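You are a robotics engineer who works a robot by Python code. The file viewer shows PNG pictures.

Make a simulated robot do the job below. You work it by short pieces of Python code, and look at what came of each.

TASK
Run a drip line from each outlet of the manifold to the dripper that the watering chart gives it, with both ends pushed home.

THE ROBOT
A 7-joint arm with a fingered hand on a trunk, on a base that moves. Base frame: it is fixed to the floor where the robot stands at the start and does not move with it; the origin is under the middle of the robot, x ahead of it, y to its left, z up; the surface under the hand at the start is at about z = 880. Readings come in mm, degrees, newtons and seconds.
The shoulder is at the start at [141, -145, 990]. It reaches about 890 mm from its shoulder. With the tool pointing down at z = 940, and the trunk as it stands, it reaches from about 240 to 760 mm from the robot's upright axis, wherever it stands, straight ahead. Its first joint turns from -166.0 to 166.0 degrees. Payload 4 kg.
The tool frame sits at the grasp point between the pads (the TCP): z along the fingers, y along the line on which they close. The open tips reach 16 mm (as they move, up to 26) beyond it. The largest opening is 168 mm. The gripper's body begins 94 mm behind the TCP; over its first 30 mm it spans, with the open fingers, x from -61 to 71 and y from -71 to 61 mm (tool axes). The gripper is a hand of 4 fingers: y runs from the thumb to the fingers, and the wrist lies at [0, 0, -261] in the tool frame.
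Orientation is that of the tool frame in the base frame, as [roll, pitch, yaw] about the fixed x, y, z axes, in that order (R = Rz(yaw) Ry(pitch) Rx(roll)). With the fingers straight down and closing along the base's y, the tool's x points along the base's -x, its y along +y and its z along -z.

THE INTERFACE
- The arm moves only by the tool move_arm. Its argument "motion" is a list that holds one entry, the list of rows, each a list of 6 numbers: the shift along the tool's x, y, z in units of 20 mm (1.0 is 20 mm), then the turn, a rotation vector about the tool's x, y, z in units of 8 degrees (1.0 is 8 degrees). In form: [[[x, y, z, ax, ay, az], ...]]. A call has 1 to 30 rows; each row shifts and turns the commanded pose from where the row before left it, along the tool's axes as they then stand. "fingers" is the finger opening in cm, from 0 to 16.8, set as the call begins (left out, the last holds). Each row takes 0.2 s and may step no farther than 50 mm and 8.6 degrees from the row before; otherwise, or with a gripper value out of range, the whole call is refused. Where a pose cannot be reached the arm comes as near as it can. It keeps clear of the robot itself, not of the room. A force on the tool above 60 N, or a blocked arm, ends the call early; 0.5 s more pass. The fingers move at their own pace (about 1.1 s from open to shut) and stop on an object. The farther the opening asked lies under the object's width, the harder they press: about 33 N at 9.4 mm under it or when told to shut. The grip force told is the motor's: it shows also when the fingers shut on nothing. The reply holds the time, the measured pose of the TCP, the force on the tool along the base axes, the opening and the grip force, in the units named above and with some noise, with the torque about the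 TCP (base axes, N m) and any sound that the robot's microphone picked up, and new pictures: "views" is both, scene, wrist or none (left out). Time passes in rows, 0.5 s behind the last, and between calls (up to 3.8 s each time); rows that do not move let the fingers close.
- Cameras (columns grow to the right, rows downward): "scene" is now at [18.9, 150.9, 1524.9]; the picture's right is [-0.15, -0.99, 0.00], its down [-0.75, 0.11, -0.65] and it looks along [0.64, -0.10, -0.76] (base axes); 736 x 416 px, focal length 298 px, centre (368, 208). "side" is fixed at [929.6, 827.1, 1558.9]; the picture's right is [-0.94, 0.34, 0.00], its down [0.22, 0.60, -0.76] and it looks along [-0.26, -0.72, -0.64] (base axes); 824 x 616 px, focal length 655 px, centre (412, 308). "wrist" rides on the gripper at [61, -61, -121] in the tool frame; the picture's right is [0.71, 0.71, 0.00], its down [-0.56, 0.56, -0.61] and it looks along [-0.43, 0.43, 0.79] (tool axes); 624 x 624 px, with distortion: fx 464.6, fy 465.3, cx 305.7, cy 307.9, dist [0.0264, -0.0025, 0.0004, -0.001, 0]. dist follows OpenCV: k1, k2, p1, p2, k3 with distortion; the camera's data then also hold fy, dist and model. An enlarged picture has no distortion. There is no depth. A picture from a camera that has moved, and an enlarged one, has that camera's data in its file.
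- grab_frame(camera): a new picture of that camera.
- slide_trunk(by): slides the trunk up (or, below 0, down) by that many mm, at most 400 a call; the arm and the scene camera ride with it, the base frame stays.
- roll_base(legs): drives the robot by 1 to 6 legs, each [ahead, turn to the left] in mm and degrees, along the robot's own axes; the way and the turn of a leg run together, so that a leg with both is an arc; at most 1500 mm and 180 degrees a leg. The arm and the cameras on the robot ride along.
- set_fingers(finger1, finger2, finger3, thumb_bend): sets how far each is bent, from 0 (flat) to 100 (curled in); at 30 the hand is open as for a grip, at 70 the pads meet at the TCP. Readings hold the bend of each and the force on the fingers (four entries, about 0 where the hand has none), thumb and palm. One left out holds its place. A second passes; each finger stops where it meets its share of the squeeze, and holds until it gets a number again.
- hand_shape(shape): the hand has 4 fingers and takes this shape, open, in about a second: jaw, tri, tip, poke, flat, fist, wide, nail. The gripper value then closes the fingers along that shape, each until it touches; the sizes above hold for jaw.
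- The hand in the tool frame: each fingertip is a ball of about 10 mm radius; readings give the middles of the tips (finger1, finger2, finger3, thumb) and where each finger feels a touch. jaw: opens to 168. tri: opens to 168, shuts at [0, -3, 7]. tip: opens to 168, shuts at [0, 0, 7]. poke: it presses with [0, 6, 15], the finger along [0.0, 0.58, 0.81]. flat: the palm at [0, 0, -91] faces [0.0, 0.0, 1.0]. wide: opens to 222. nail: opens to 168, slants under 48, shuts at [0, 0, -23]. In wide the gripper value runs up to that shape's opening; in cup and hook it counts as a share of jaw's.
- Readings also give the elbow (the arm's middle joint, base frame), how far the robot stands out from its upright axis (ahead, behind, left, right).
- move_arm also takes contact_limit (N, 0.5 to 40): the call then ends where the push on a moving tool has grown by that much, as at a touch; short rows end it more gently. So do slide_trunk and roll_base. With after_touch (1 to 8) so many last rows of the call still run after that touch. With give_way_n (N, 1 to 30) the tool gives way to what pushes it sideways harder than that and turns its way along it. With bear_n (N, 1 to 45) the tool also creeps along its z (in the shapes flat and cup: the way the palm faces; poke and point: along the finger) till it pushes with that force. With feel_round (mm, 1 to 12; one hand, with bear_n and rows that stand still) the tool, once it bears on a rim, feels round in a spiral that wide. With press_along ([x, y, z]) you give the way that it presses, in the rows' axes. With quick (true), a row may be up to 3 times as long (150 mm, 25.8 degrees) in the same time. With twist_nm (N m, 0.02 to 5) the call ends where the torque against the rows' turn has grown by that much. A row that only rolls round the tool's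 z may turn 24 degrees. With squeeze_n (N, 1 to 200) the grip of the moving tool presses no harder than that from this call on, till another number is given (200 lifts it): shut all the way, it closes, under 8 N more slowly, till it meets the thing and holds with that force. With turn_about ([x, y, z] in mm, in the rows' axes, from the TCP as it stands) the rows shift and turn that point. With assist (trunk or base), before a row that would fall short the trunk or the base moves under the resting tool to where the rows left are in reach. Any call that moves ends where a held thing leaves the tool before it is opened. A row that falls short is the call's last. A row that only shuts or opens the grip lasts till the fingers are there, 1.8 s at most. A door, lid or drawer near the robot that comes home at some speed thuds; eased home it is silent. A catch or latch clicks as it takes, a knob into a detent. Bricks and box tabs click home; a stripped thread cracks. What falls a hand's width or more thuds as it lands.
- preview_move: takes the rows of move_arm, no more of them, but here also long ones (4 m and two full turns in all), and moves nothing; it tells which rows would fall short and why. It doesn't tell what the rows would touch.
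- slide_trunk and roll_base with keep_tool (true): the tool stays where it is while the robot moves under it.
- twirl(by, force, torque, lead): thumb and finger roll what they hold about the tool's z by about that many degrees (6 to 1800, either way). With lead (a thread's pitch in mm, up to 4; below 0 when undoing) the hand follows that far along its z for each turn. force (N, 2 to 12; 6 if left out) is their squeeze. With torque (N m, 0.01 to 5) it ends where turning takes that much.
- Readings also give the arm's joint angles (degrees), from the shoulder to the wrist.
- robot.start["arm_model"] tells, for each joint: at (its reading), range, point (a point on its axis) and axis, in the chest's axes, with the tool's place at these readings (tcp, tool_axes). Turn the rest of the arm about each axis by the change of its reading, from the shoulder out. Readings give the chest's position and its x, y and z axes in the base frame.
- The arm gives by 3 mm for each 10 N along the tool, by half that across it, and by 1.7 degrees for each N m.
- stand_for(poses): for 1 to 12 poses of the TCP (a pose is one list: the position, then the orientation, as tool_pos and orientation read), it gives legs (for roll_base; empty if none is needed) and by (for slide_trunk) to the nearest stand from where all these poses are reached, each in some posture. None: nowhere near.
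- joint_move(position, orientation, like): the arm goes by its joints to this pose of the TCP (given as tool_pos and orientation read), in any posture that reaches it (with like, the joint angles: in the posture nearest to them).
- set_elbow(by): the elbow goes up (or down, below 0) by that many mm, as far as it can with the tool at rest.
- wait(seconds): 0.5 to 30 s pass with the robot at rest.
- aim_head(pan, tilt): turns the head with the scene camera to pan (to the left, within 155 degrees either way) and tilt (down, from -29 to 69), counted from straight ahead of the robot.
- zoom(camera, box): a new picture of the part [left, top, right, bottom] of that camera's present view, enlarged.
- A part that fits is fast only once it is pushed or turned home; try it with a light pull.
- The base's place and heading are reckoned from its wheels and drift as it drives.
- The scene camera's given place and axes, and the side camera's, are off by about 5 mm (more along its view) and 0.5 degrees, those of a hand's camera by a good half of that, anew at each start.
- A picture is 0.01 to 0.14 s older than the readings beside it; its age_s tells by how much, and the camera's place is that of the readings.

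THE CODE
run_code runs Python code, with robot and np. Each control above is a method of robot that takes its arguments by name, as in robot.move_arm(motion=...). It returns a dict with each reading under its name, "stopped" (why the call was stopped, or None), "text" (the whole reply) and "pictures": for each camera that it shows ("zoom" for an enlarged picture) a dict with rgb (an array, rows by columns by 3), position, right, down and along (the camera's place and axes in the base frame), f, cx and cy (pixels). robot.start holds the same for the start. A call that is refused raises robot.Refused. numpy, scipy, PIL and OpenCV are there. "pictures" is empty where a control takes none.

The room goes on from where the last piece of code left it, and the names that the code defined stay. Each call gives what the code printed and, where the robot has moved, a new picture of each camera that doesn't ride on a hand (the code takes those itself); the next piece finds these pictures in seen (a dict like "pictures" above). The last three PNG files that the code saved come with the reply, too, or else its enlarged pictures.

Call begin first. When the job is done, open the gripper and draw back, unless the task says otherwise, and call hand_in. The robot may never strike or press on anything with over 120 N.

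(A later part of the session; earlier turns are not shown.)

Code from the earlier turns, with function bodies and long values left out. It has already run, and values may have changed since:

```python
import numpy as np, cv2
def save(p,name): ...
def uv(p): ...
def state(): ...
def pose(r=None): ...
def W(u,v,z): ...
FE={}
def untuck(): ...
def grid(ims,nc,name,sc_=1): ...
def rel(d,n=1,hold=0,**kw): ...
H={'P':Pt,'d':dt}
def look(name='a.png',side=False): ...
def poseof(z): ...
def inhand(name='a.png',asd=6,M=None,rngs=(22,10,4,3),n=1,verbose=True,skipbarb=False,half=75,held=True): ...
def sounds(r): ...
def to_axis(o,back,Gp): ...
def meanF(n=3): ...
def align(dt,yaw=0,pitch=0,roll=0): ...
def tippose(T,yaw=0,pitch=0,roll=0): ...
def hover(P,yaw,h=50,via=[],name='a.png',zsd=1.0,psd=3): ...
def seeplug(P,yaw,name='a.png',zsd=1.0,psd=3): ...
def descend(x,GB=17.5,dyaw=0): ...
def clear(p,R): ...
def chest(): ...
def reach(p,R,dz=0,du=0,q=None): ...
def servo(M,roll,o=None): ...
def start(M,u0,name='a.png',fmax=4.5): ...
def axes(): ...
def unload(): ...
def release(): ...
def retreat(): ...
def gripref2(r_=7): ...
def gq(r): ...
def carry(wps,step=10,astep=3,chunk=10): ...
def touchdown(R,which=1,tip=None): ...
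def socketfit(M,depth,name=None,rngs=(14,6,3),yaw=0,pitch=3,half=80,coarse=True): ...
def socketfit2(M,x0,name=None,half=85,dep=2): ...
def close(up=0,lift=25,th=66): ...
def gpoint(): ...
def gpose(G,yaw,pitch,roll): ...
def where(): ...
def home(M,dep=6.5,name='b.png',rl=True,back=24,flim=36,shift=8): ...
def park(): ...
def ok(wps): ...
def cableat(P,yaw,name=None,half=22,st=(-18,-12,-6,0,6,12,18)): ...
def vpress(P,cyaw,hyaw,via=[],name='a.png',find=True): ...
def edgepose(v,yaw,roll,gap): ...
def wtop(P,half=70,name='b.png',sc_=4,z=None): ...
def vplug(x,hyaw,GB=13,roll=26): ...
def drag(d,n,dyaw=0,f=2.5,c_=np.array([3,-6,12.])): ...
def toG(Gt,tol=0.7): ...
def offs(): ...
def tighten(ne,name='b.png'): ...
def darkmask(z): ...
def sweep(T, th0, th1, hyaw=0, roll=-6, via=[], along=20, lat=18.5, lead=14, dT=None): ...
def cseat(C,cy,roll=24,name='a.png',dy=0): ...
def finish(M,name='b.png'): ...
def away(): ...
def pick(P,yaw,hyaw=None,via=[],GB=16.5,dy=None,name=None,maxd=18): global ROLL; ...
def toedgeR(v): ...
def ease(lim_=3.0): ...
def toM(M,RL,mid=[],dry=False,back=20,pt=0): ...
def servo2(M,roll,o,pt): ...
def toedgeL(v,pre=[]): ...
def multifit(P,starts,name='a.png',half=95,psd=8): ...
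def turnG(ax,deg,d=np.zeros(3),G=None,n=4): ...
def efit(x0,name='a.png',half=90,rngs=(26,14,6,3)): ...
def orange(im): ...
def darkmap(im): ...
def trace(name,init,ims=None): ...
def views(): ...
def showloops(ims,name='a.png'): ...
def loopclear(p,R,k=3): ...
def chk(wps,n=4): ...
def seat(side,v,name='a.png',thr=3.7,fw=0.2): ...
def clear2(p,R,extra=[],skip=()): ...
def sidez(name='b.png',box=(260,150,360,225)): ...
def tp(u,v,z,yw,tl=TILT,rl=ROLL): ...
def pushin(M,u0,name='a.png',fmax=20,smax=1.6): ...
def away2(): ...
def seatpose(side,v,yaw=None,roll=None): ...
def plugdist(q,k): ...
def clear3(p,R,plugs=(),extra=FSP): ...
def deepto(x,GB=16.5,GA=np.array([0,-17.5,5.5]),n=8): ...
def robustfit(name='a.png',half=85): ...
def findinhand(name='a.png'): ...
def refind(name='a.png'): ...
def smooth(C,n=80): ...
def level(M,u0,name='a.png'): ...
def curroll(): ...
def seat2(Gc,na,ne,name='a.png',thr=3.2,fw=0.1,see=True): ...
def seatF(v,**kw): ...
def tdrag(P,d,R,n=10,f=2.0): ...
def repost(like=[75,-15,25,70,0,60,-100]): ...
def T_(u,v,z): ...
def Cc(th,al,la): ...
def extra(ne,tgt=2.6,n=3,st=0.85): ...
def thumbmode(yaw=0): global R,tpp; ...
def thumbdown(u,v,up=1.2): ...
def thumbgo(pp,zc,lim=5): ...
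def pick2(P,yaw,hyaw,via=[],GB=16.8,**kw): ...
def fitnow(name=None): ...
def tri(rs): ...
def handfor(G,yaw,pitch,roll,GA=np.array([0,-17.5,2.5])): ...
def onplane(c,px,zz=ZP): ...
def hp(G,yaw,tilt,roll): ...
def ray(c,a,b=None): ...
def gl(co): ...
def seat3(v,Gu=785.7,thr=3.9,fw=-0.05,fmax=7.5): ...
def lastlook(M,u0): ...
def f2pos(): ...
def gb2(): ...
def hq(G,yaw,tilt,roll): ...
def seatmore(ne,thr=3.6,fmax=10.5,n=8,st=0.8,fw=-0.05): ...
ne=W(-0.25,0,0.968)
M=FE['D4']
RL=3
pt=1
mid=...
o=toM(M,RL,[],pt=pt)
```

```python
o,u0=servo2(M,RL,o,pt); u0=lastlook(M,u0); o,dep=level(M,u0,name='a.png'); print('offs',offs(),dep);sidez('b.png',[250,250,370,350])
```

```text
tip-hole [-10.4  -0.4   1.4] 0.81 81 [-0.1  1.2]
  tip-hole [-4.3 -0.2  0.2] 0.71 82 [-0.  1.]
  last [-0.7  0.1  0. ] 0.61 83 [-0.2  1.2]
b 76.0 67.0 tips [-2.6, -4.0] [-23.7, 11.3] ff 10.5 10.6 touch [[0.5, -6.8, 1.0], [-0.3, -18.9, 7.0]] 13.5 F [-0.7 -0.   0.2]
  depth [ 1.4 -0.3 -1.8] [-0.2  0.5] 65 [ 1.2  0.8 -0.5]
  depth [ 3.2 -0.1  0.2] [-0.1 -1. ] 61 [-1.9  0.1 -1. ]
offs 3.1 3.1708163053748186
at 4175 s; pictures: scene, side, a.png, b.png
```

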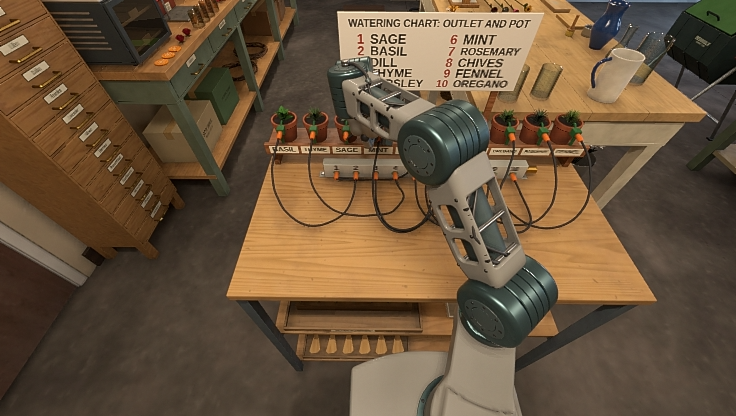

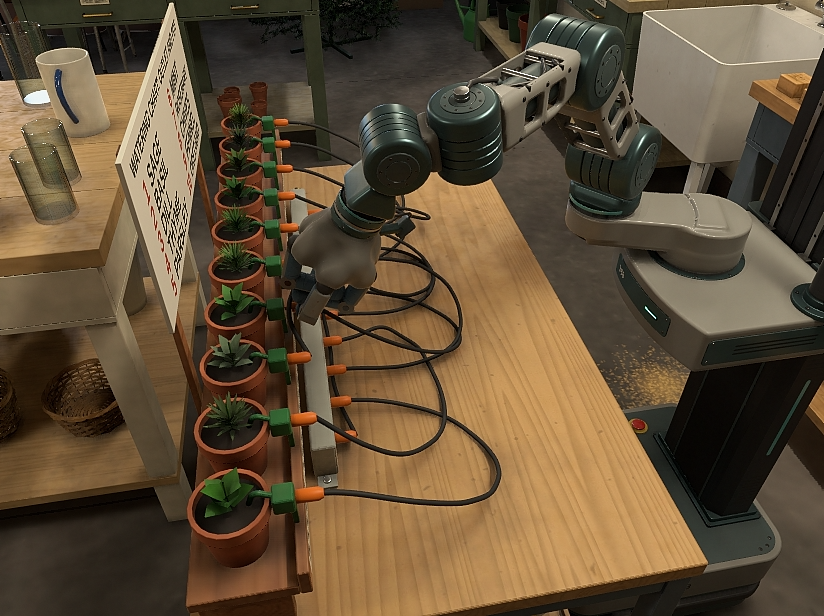

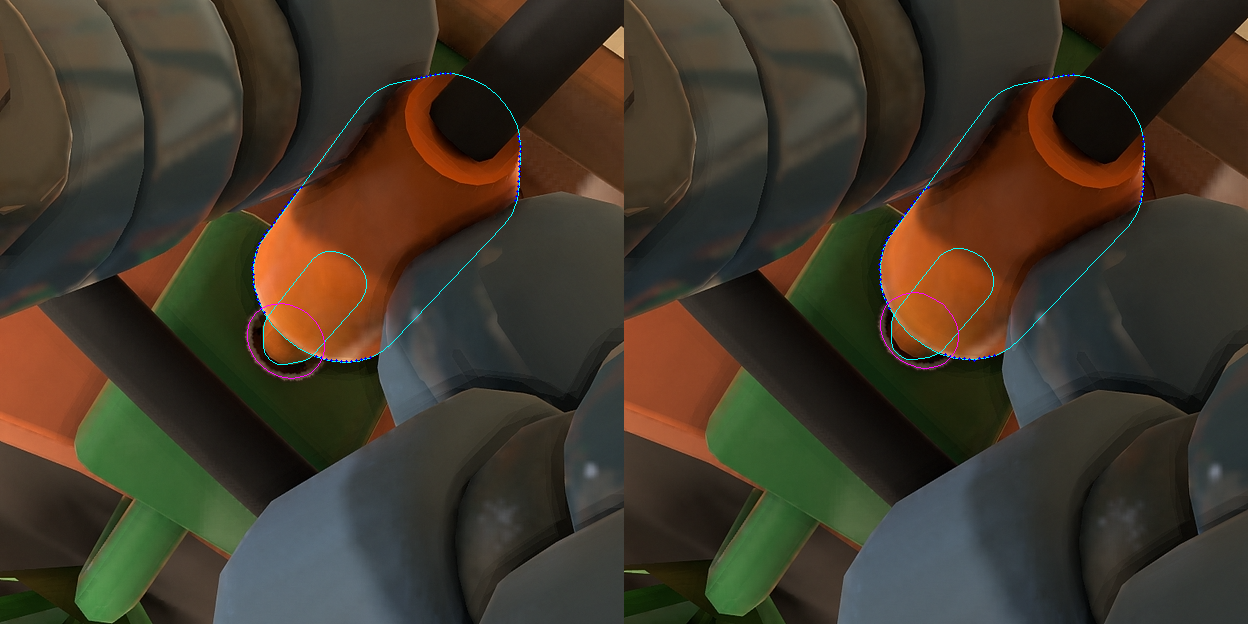

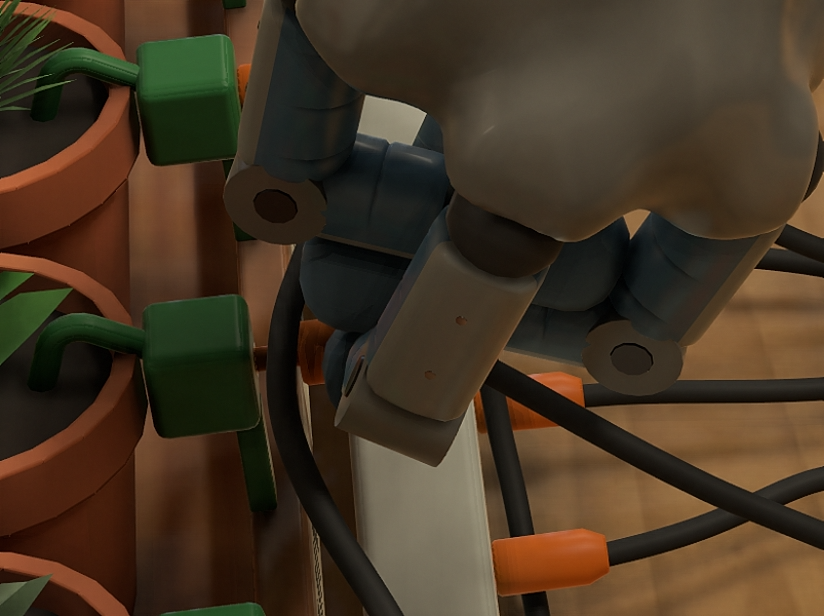

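```python
o,dep,snap=pushin(M,2.0); print(dep,snap,offs());sidez('b.png',[250,250,370,350])
```

```text
b 76.0 67.0 tips [-2.6, -4.0] [-23.7, 11.3] ff 11.1 10.7 touch [[-0.3, -7.0, 1.6], [0.5, -19.5, 7.3]] 13.8 F [-1.9  0.2 -1.2]
  depth [ 3.7 -0.1  0.2] [ 0.3 -2. ]
  depth [ 6.7 -1.  -1.1] slip [ 0.2  0.1 -0.3] [ 0.4 -2.5] F [-3.6  0.8 -0.5] ff [0.0, 11.1] [-4.4  5.7] [] 63
  depth [ 7.  -1.1 -1.2] slip [ 0.   0.1 -0.3] [ 0.4 -2.9] F [-4.1  0.6 -0.8] ff [0.0, 11.4] [-4.8  5.5] [] 63
  depth [ 7.7  0.6 -0.4] slip [ 0.1 -0.  -0.6] [-0.  -2.9] F [-6.6  1.  -0.7] ff [0.0, 11.5] [-4.8  5.2] [] 64
  depth [ 7.2 -0.4  0.1] slip [-0.3 -0.2 -0.5] [-0.2 -3.3] F [-8.6  0.4 -1. ] ff [0.0, 11.4] [-4.4  6.3] [] 59
  depth [ 9.1 -0.8 -1.8] slip [-0.4 -0.4 -0.7] [-0.9 -3.1] F [-10.2   0.5  -0.9] ff [0.0, 11.9] [-5.1  5.3] [] 55
  depth [ 6.9 -0.1  0.3] slip [-1.2 -0.4 -0.6] [-0.6 -3.2] F [-10.8   1.4  -0.7] ff [0.0, 12.8] [-2.3  6.8] [] 50
  depth [ 9.4 -0.1 -1.1] slip [-1.9 -0.6 -0.9] [-1.4 -2.9] F [-10.8  -0.1  -1.4] ff [0.0, 12.1] [-4.7  7. ] [] 59
9.372033574455095 False 4.0
at 4190 s; pictures: scene, side, a.png, b.png
```

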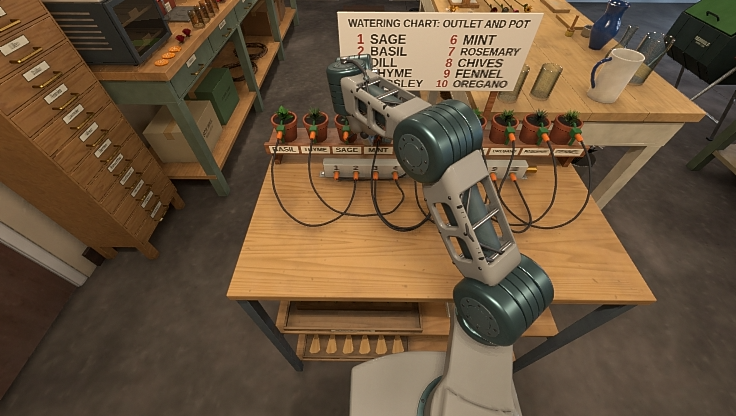

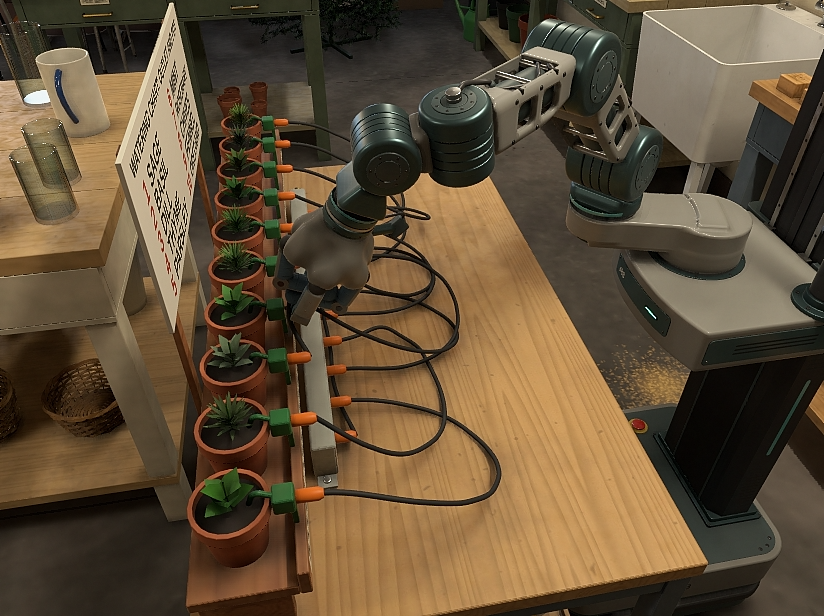

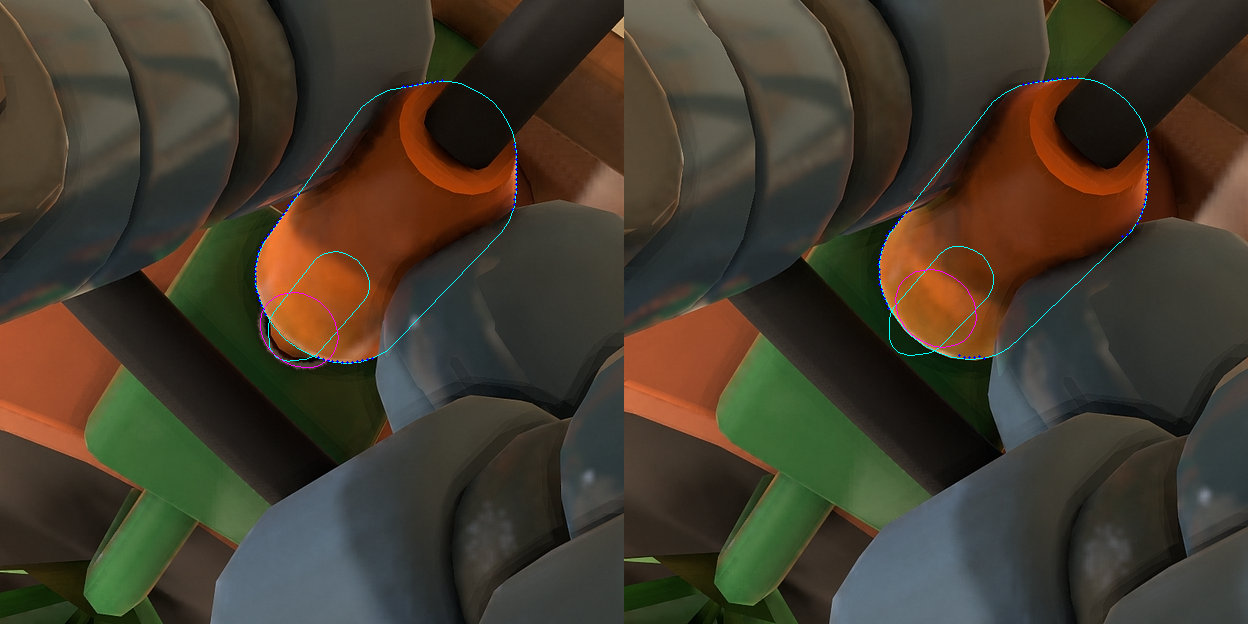

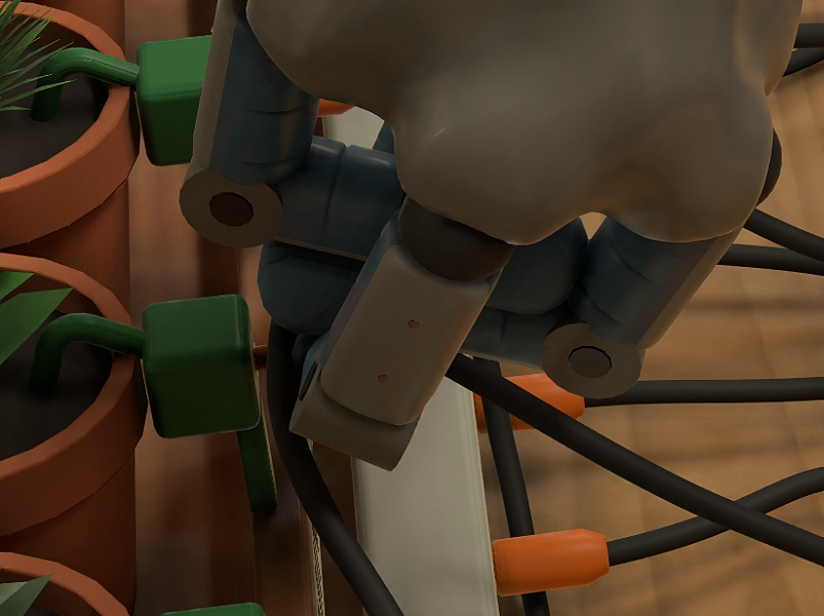

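```python
snap=home(M,8.0,shift=9);sidez('a.png',[250,250,370,350])
```

```text
socket: face-M [-5.2 -0.4 -1.6] yaw,pitch [2.  0.1] n 96 95
  to taper [-0.2 -2.3 -4.2]
b 76.0 68.0 tips [-0.8, -3.3] [-21.9, 11.5] ff 10.9 11.1 touch [[-4.1, -4.0, 3.6], [-2.3, -16.8, 9.1]] 14.0 F [-3.7 -0.   1. ]
   [ 0.3  0.4 -0.2] F [-8.7  0.1 -0.1] [0.0, 11.9] 12.7 []
   [ 2.  -0.5 -0.4] F [-13.5  -0.6   0.6] [0.0, 14.3] 12.6 []
   [ 5.6 -1.1 -0.8] F [-11.1   0.3   0.9] [0.0, 14.0] 13.0 ['heard: snap']
   [ 5.9 -0.7 -0.4] F [-13.5  -0.7  -0.2] [0.0, 13.7] 13.3 []
   [ 7.5 -0.5  0.1] F [-13.5  -0.7   1.5] [0.0, 15.4] 13.0 []
   [ 7.8 -0.7  0.6] F [-15.2  -0.    1.1] [0.0, 16.1] 13.8 []
socket: face-M [ 0.2 -0.5 -0.6] yaw,pitch [1.1 1.1] n 91 88
SNAP
at 4214 s; pictures: scene, side, b.png, a.png
```

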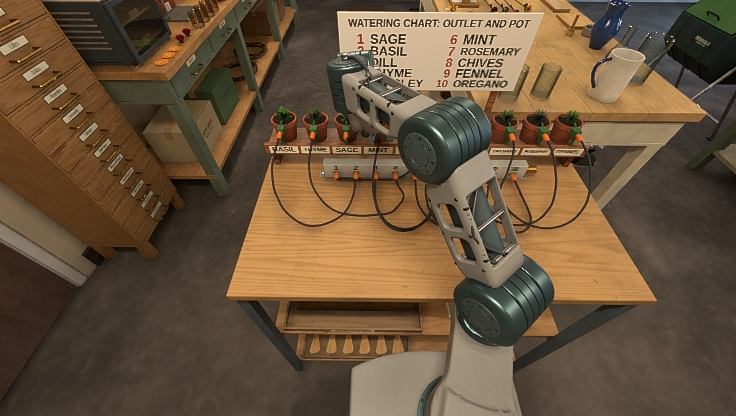

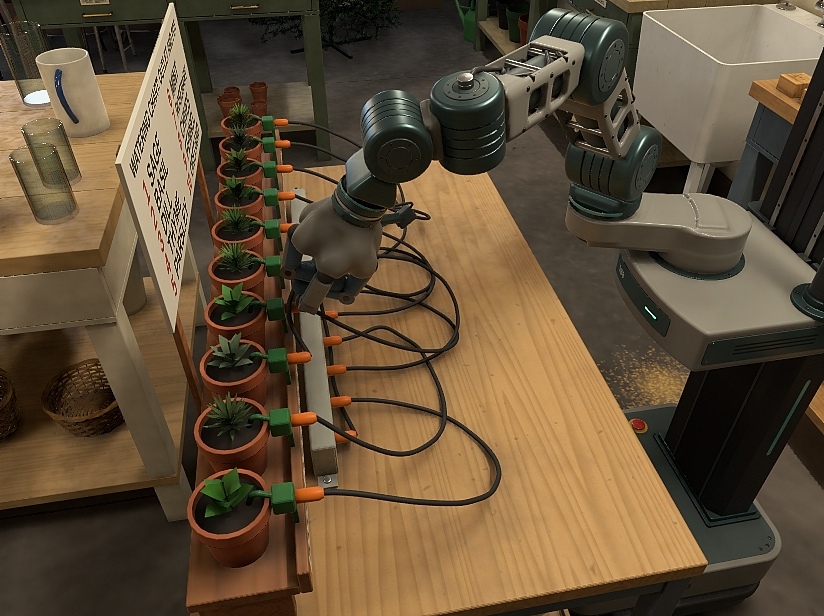

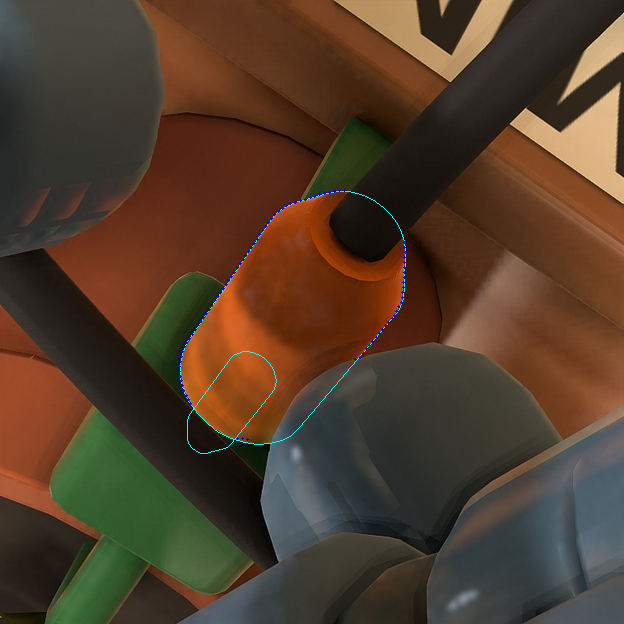

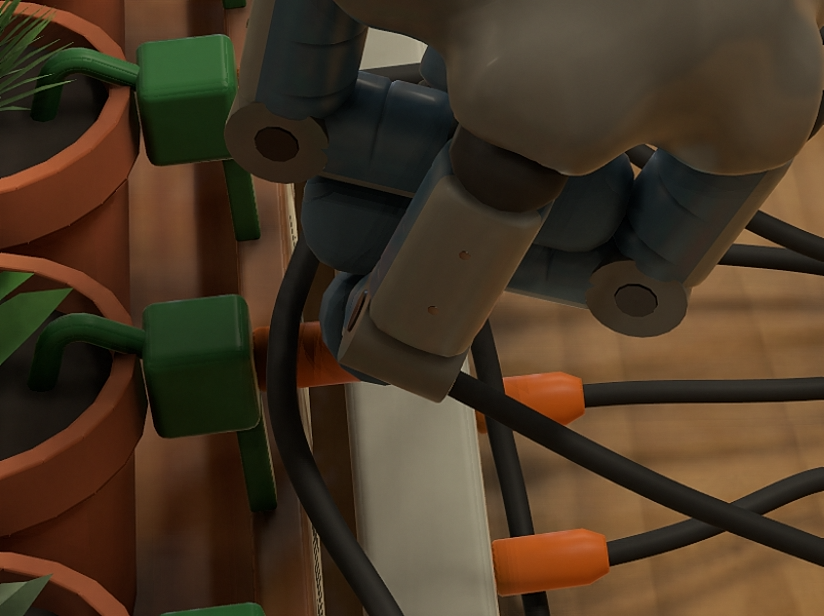

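```python
away2(); park(); look('c.png')
def zz(cam,box): return robot.zoom(camera=cam,box=box)['pictures']['zoom']
A=[zz('side',b) for b in ([245,105,365,195],[245,175,365,265],[245,250,365,340],[245,335,365,425],[255,400,395,505])]
grid([a['rgb'] for a in A[:4]],2,'a.png');save(A[4]['rgb'],'b.png')
```

```text
at 4225 s; pictures: scene, side, c.png, a.png, b.png
```

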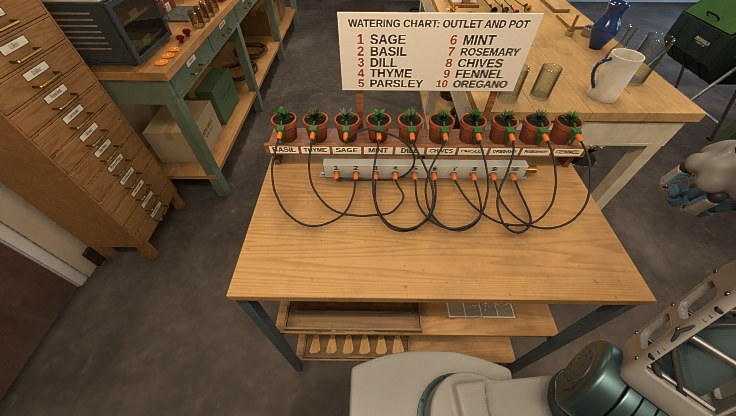

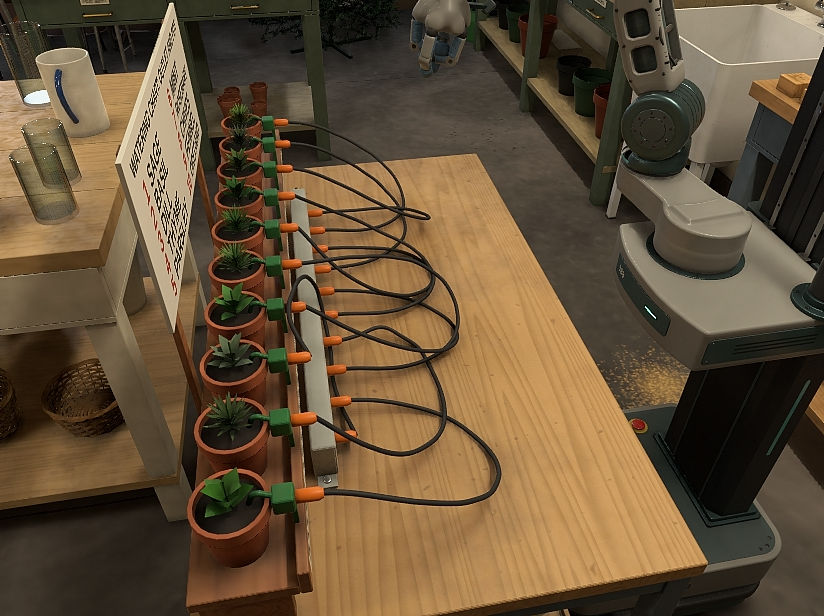

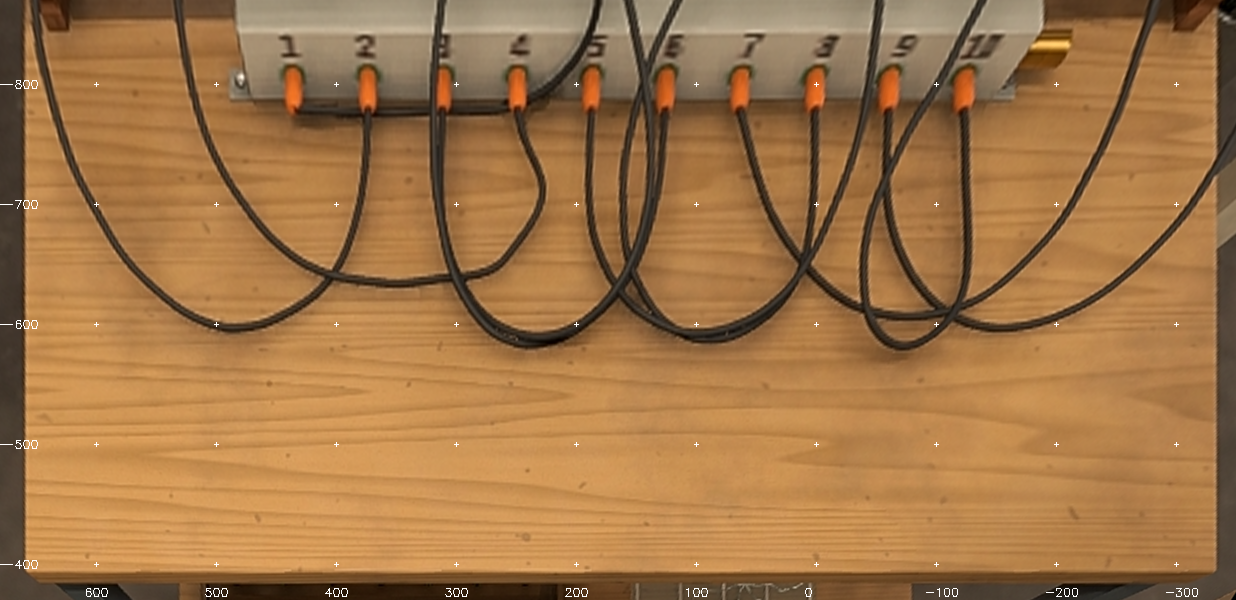

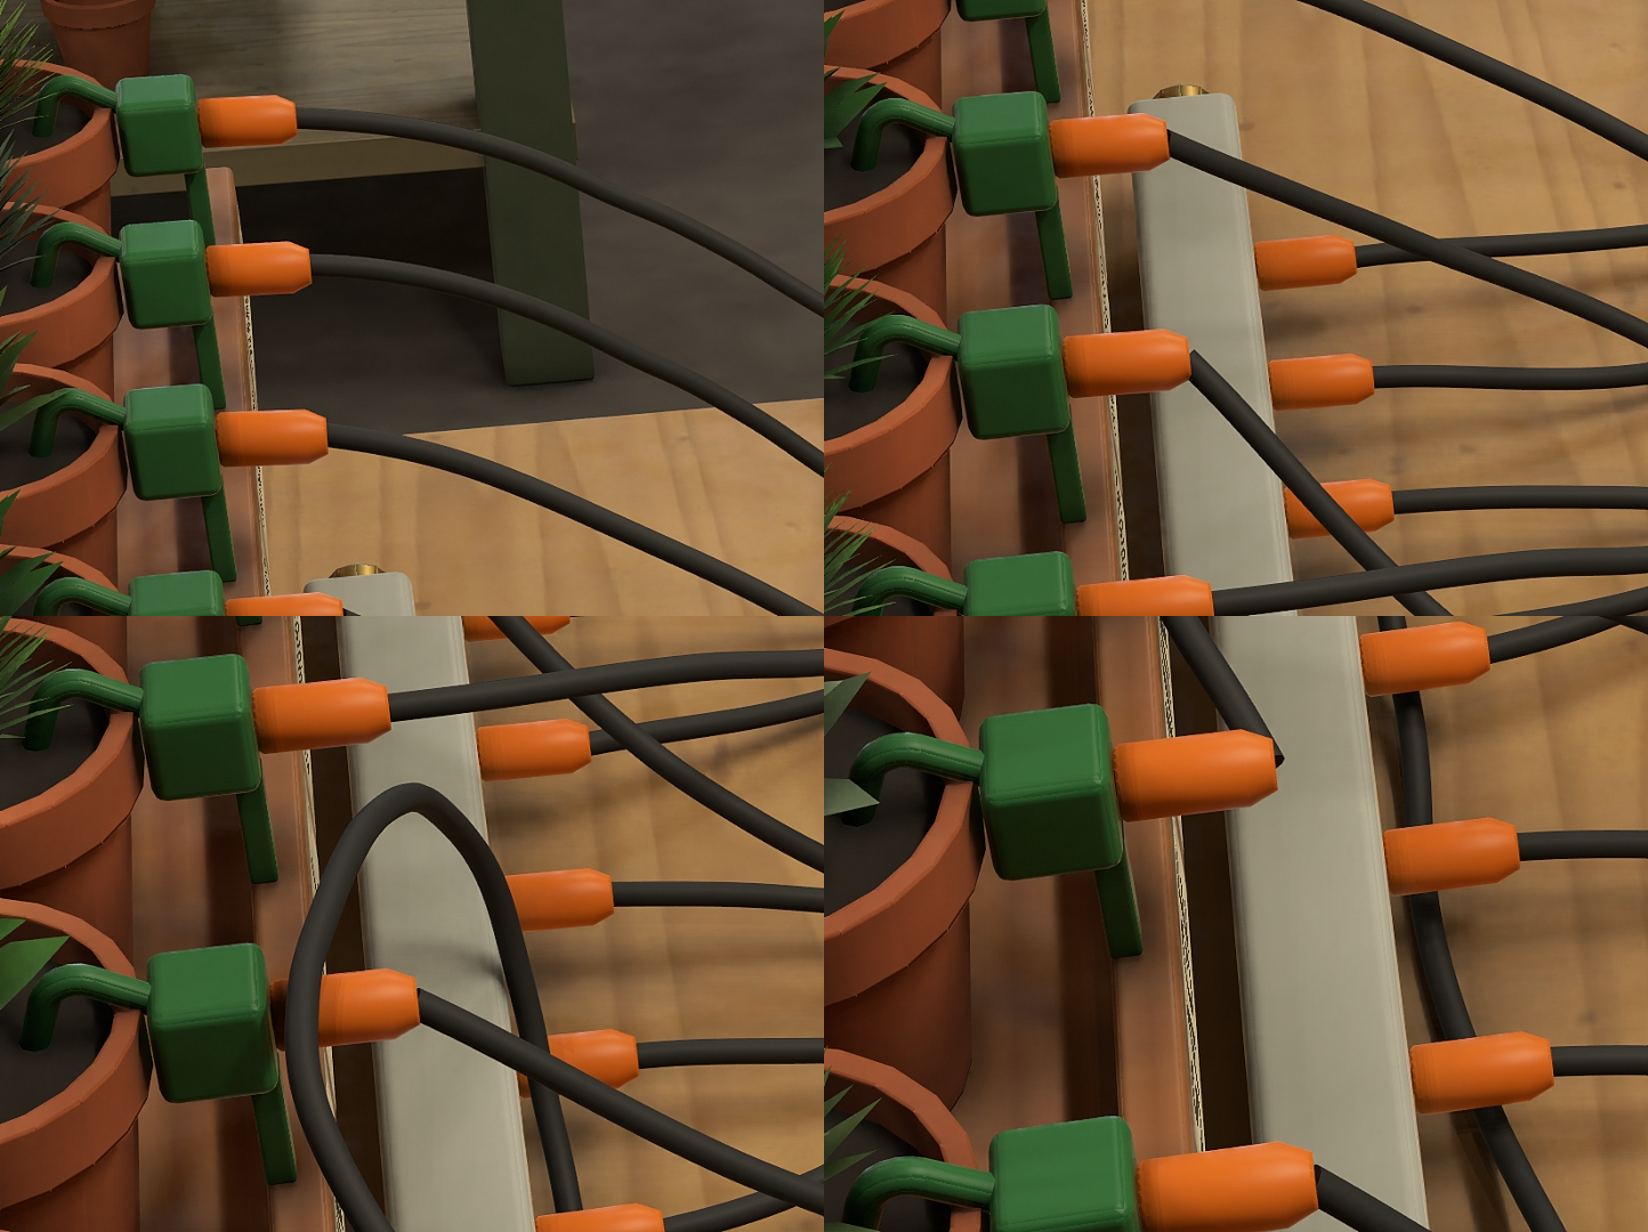

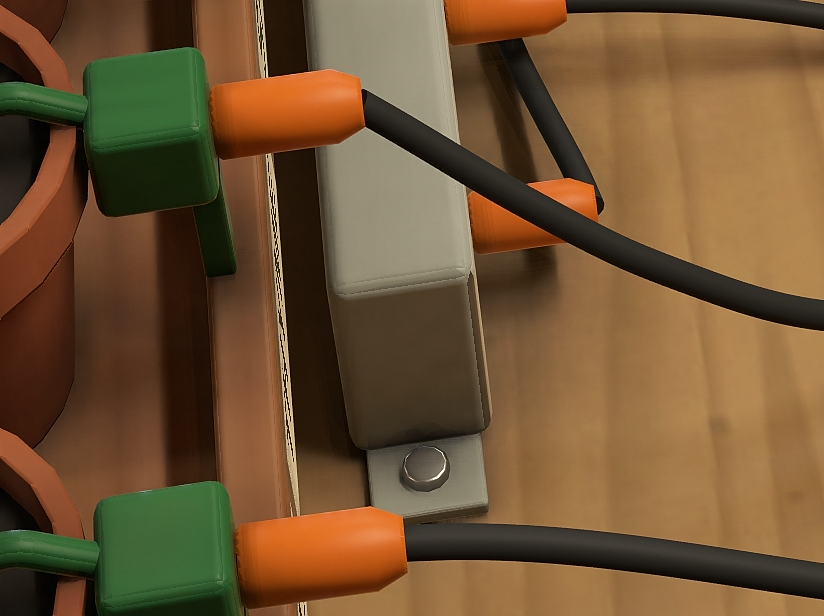

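```python
a=zz('scene',[262,95,442,240]);b=zz('scene',[420,95,600,240]);c=zz('scene',[325,5,555,100]);d=zz('scene',[385,155,465,200])
grid([a['rgb'],b['rgb'],c['rgb'],d['rgb']],2,'a.png')
sidez('b.png',[270,170,480,380])
sidez('c.png',[295,275,365,327])
```

```text
at 4225 s; pictures: a.png, b.png, c.png
```

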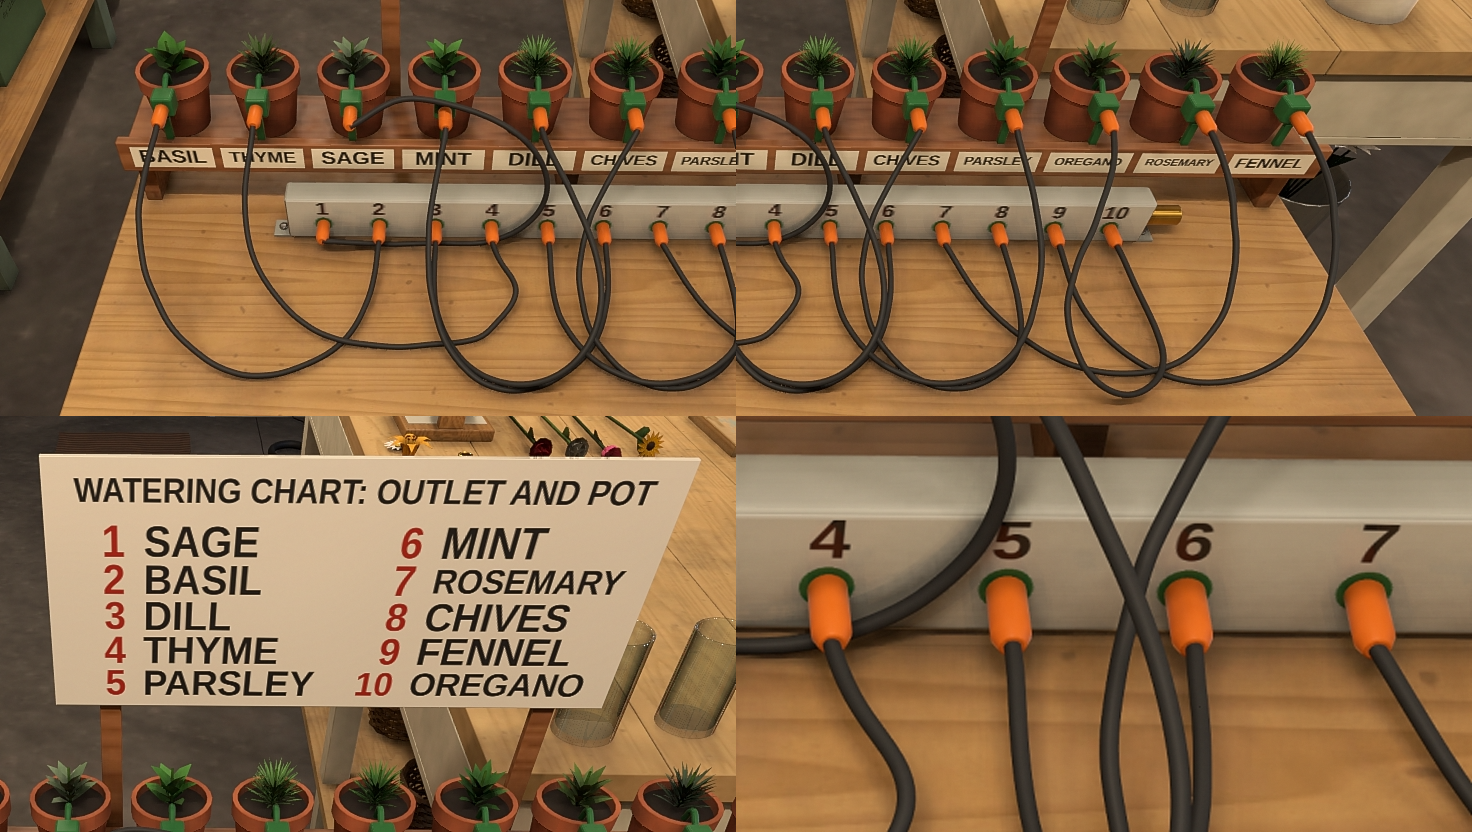

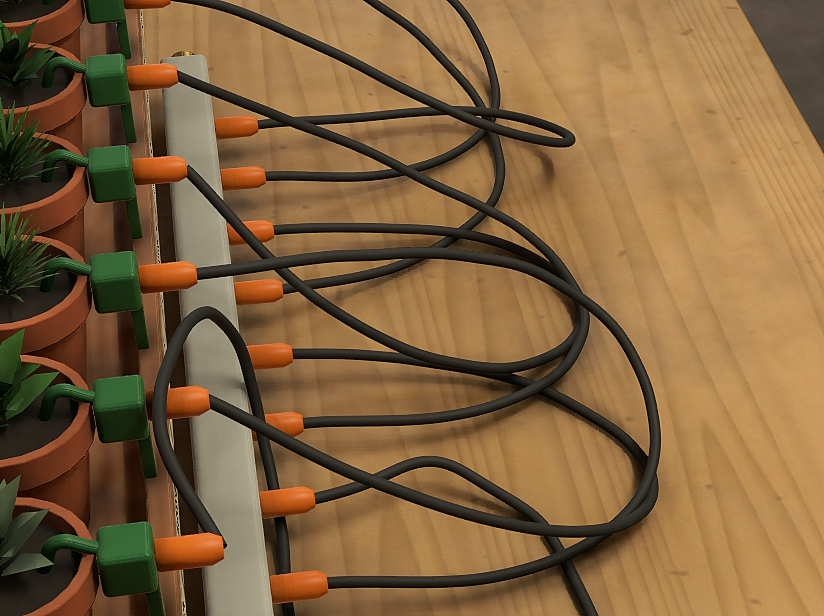

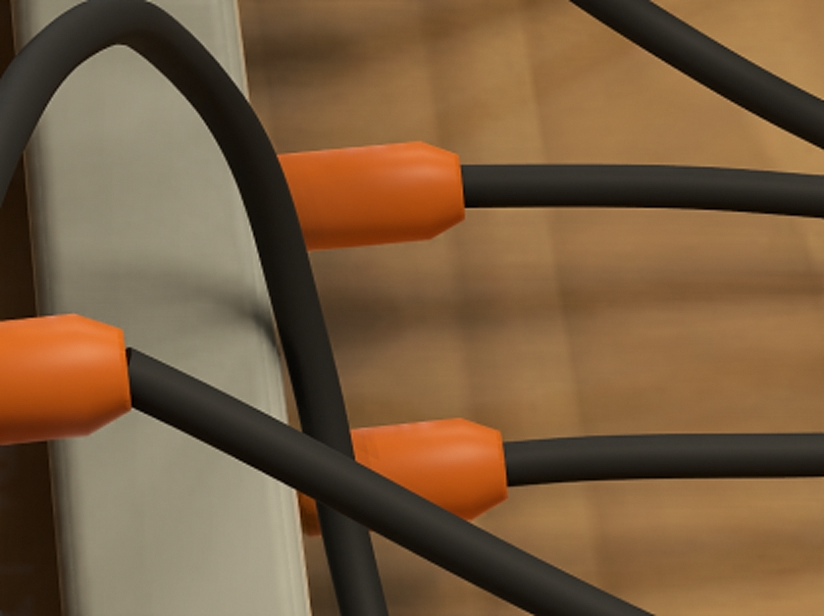

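```python
r=state(); print(uv(pose()[0]),r['bend'],r['finger forces'],clear(*pose()))
```

```text
[ 519.3 -297.5 1086.5] [88.0, 76.0, 100.0, 56.0] [0.0, 0.0, 0.1, 0.0, 0.1, 0.1] (224.7, (40, 0, -39), 'table')
at 4225 s; pictures: scene, side
```

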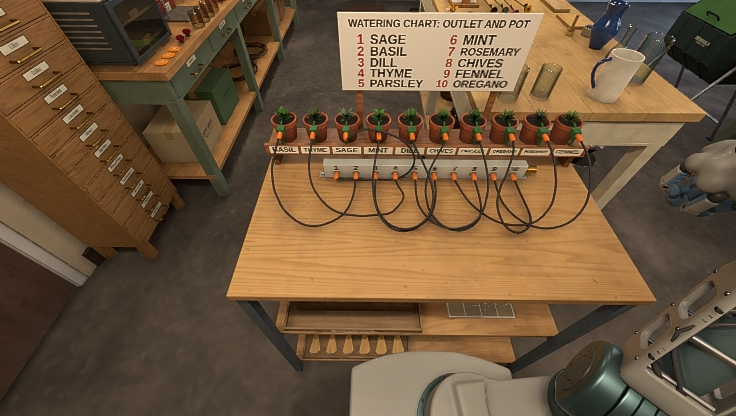

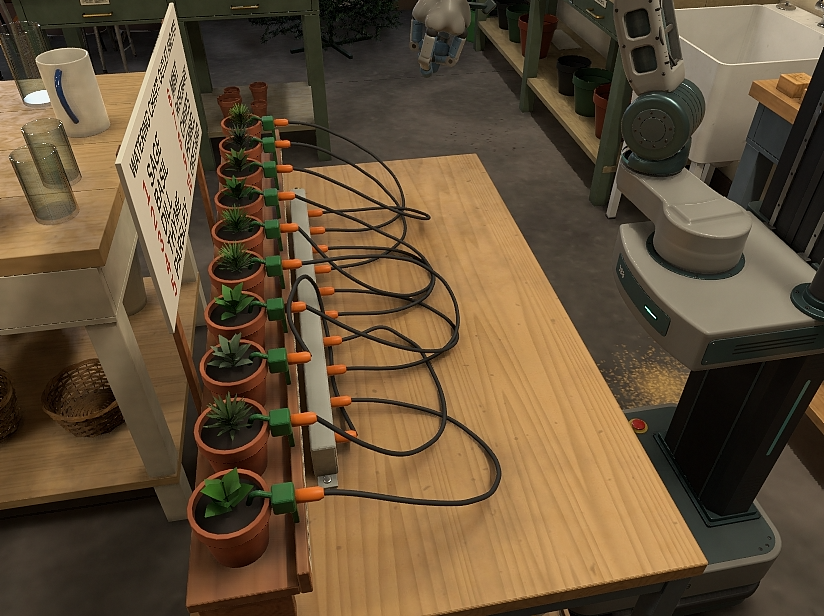

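```python
rel([0,0,0],1,squeeze_n=200); untuck(); r=robot.hand_shape(shape='jaw'); r=robot.wait(seconds=8); print(r['text'][:700])
A=[zz('side',b) for b in ([240,105,420,240],[240,215,420,350],[240,310,420,445],[240,390,420,525])]
grid([a['rgb'] for a in A],2,'a.png')
```

```text
time: 4244.3
tool_pos: [461.9, -380.7, 1086.5]
orientation: [179.7, 14.8, 140.2]
contact_force: [0.5, 0.6, 0.1]
mean force: [-0.02, -0.05, 0.07]
moment: [0.02, 0.0, 0.0]
gripper_width: 167.7
grip_force: 0.1
shape: jaw
bend: [30.0, 30.0, 30.0, 30.0]
finger forces: [0.0, 0.0, 0.0, 0.0, 0.0, 0.1]
fingertips: [[94.2, -0.3, 6.0], [0.2, 94.0, 7.1], [-93.7, -0.8, 5.9], [-0.2, -93.6, 7.6]]
joint angles: [84.5, -40.0, 16.1, 80.0, -10.6, 69.3, -93.8]
elbow: [232.5, -113.7, 1331.2]
trunk travel left (down, up): [-575.0, 15.0]
robot x, y, heading: [120.6, 150.6, -9.4]
stands out: [521.0, 257.0, 267.0, 563.0]
chest position: [122.1, 147.7, 1091.6]
chest axes: [[0.986, -0.1666, 0.0], [0.1666, 0.986, 0.000
at 4244 s; pictures: scene, side, a.png
```

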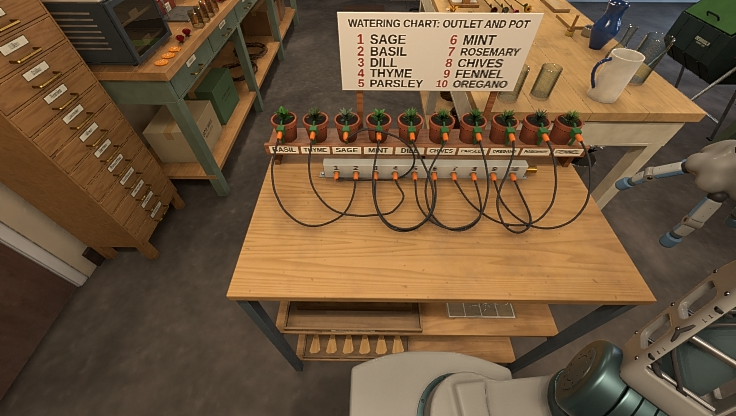

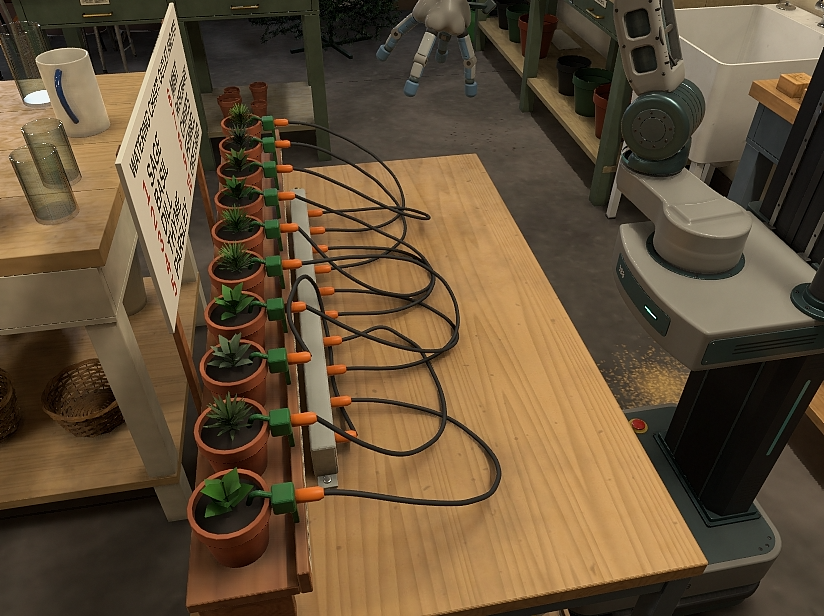

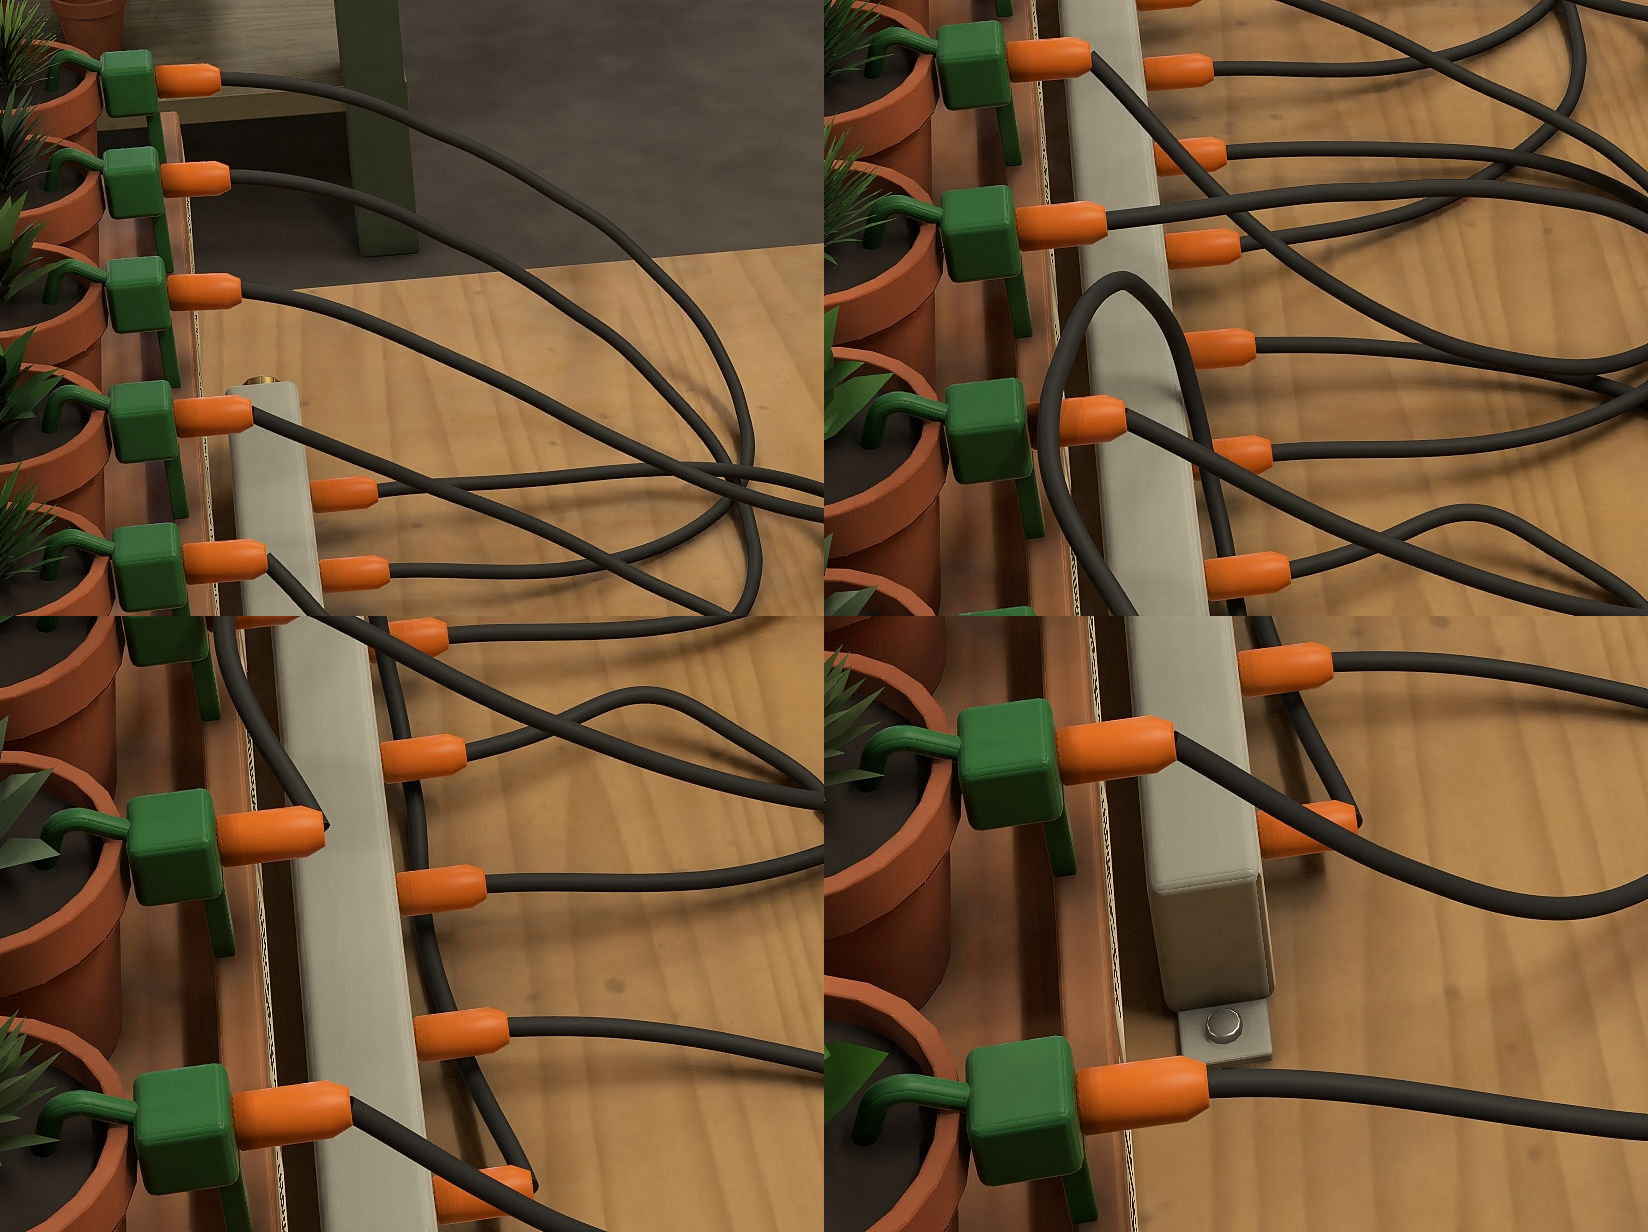

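Request:
hand_in()

```text
Handed in.
```

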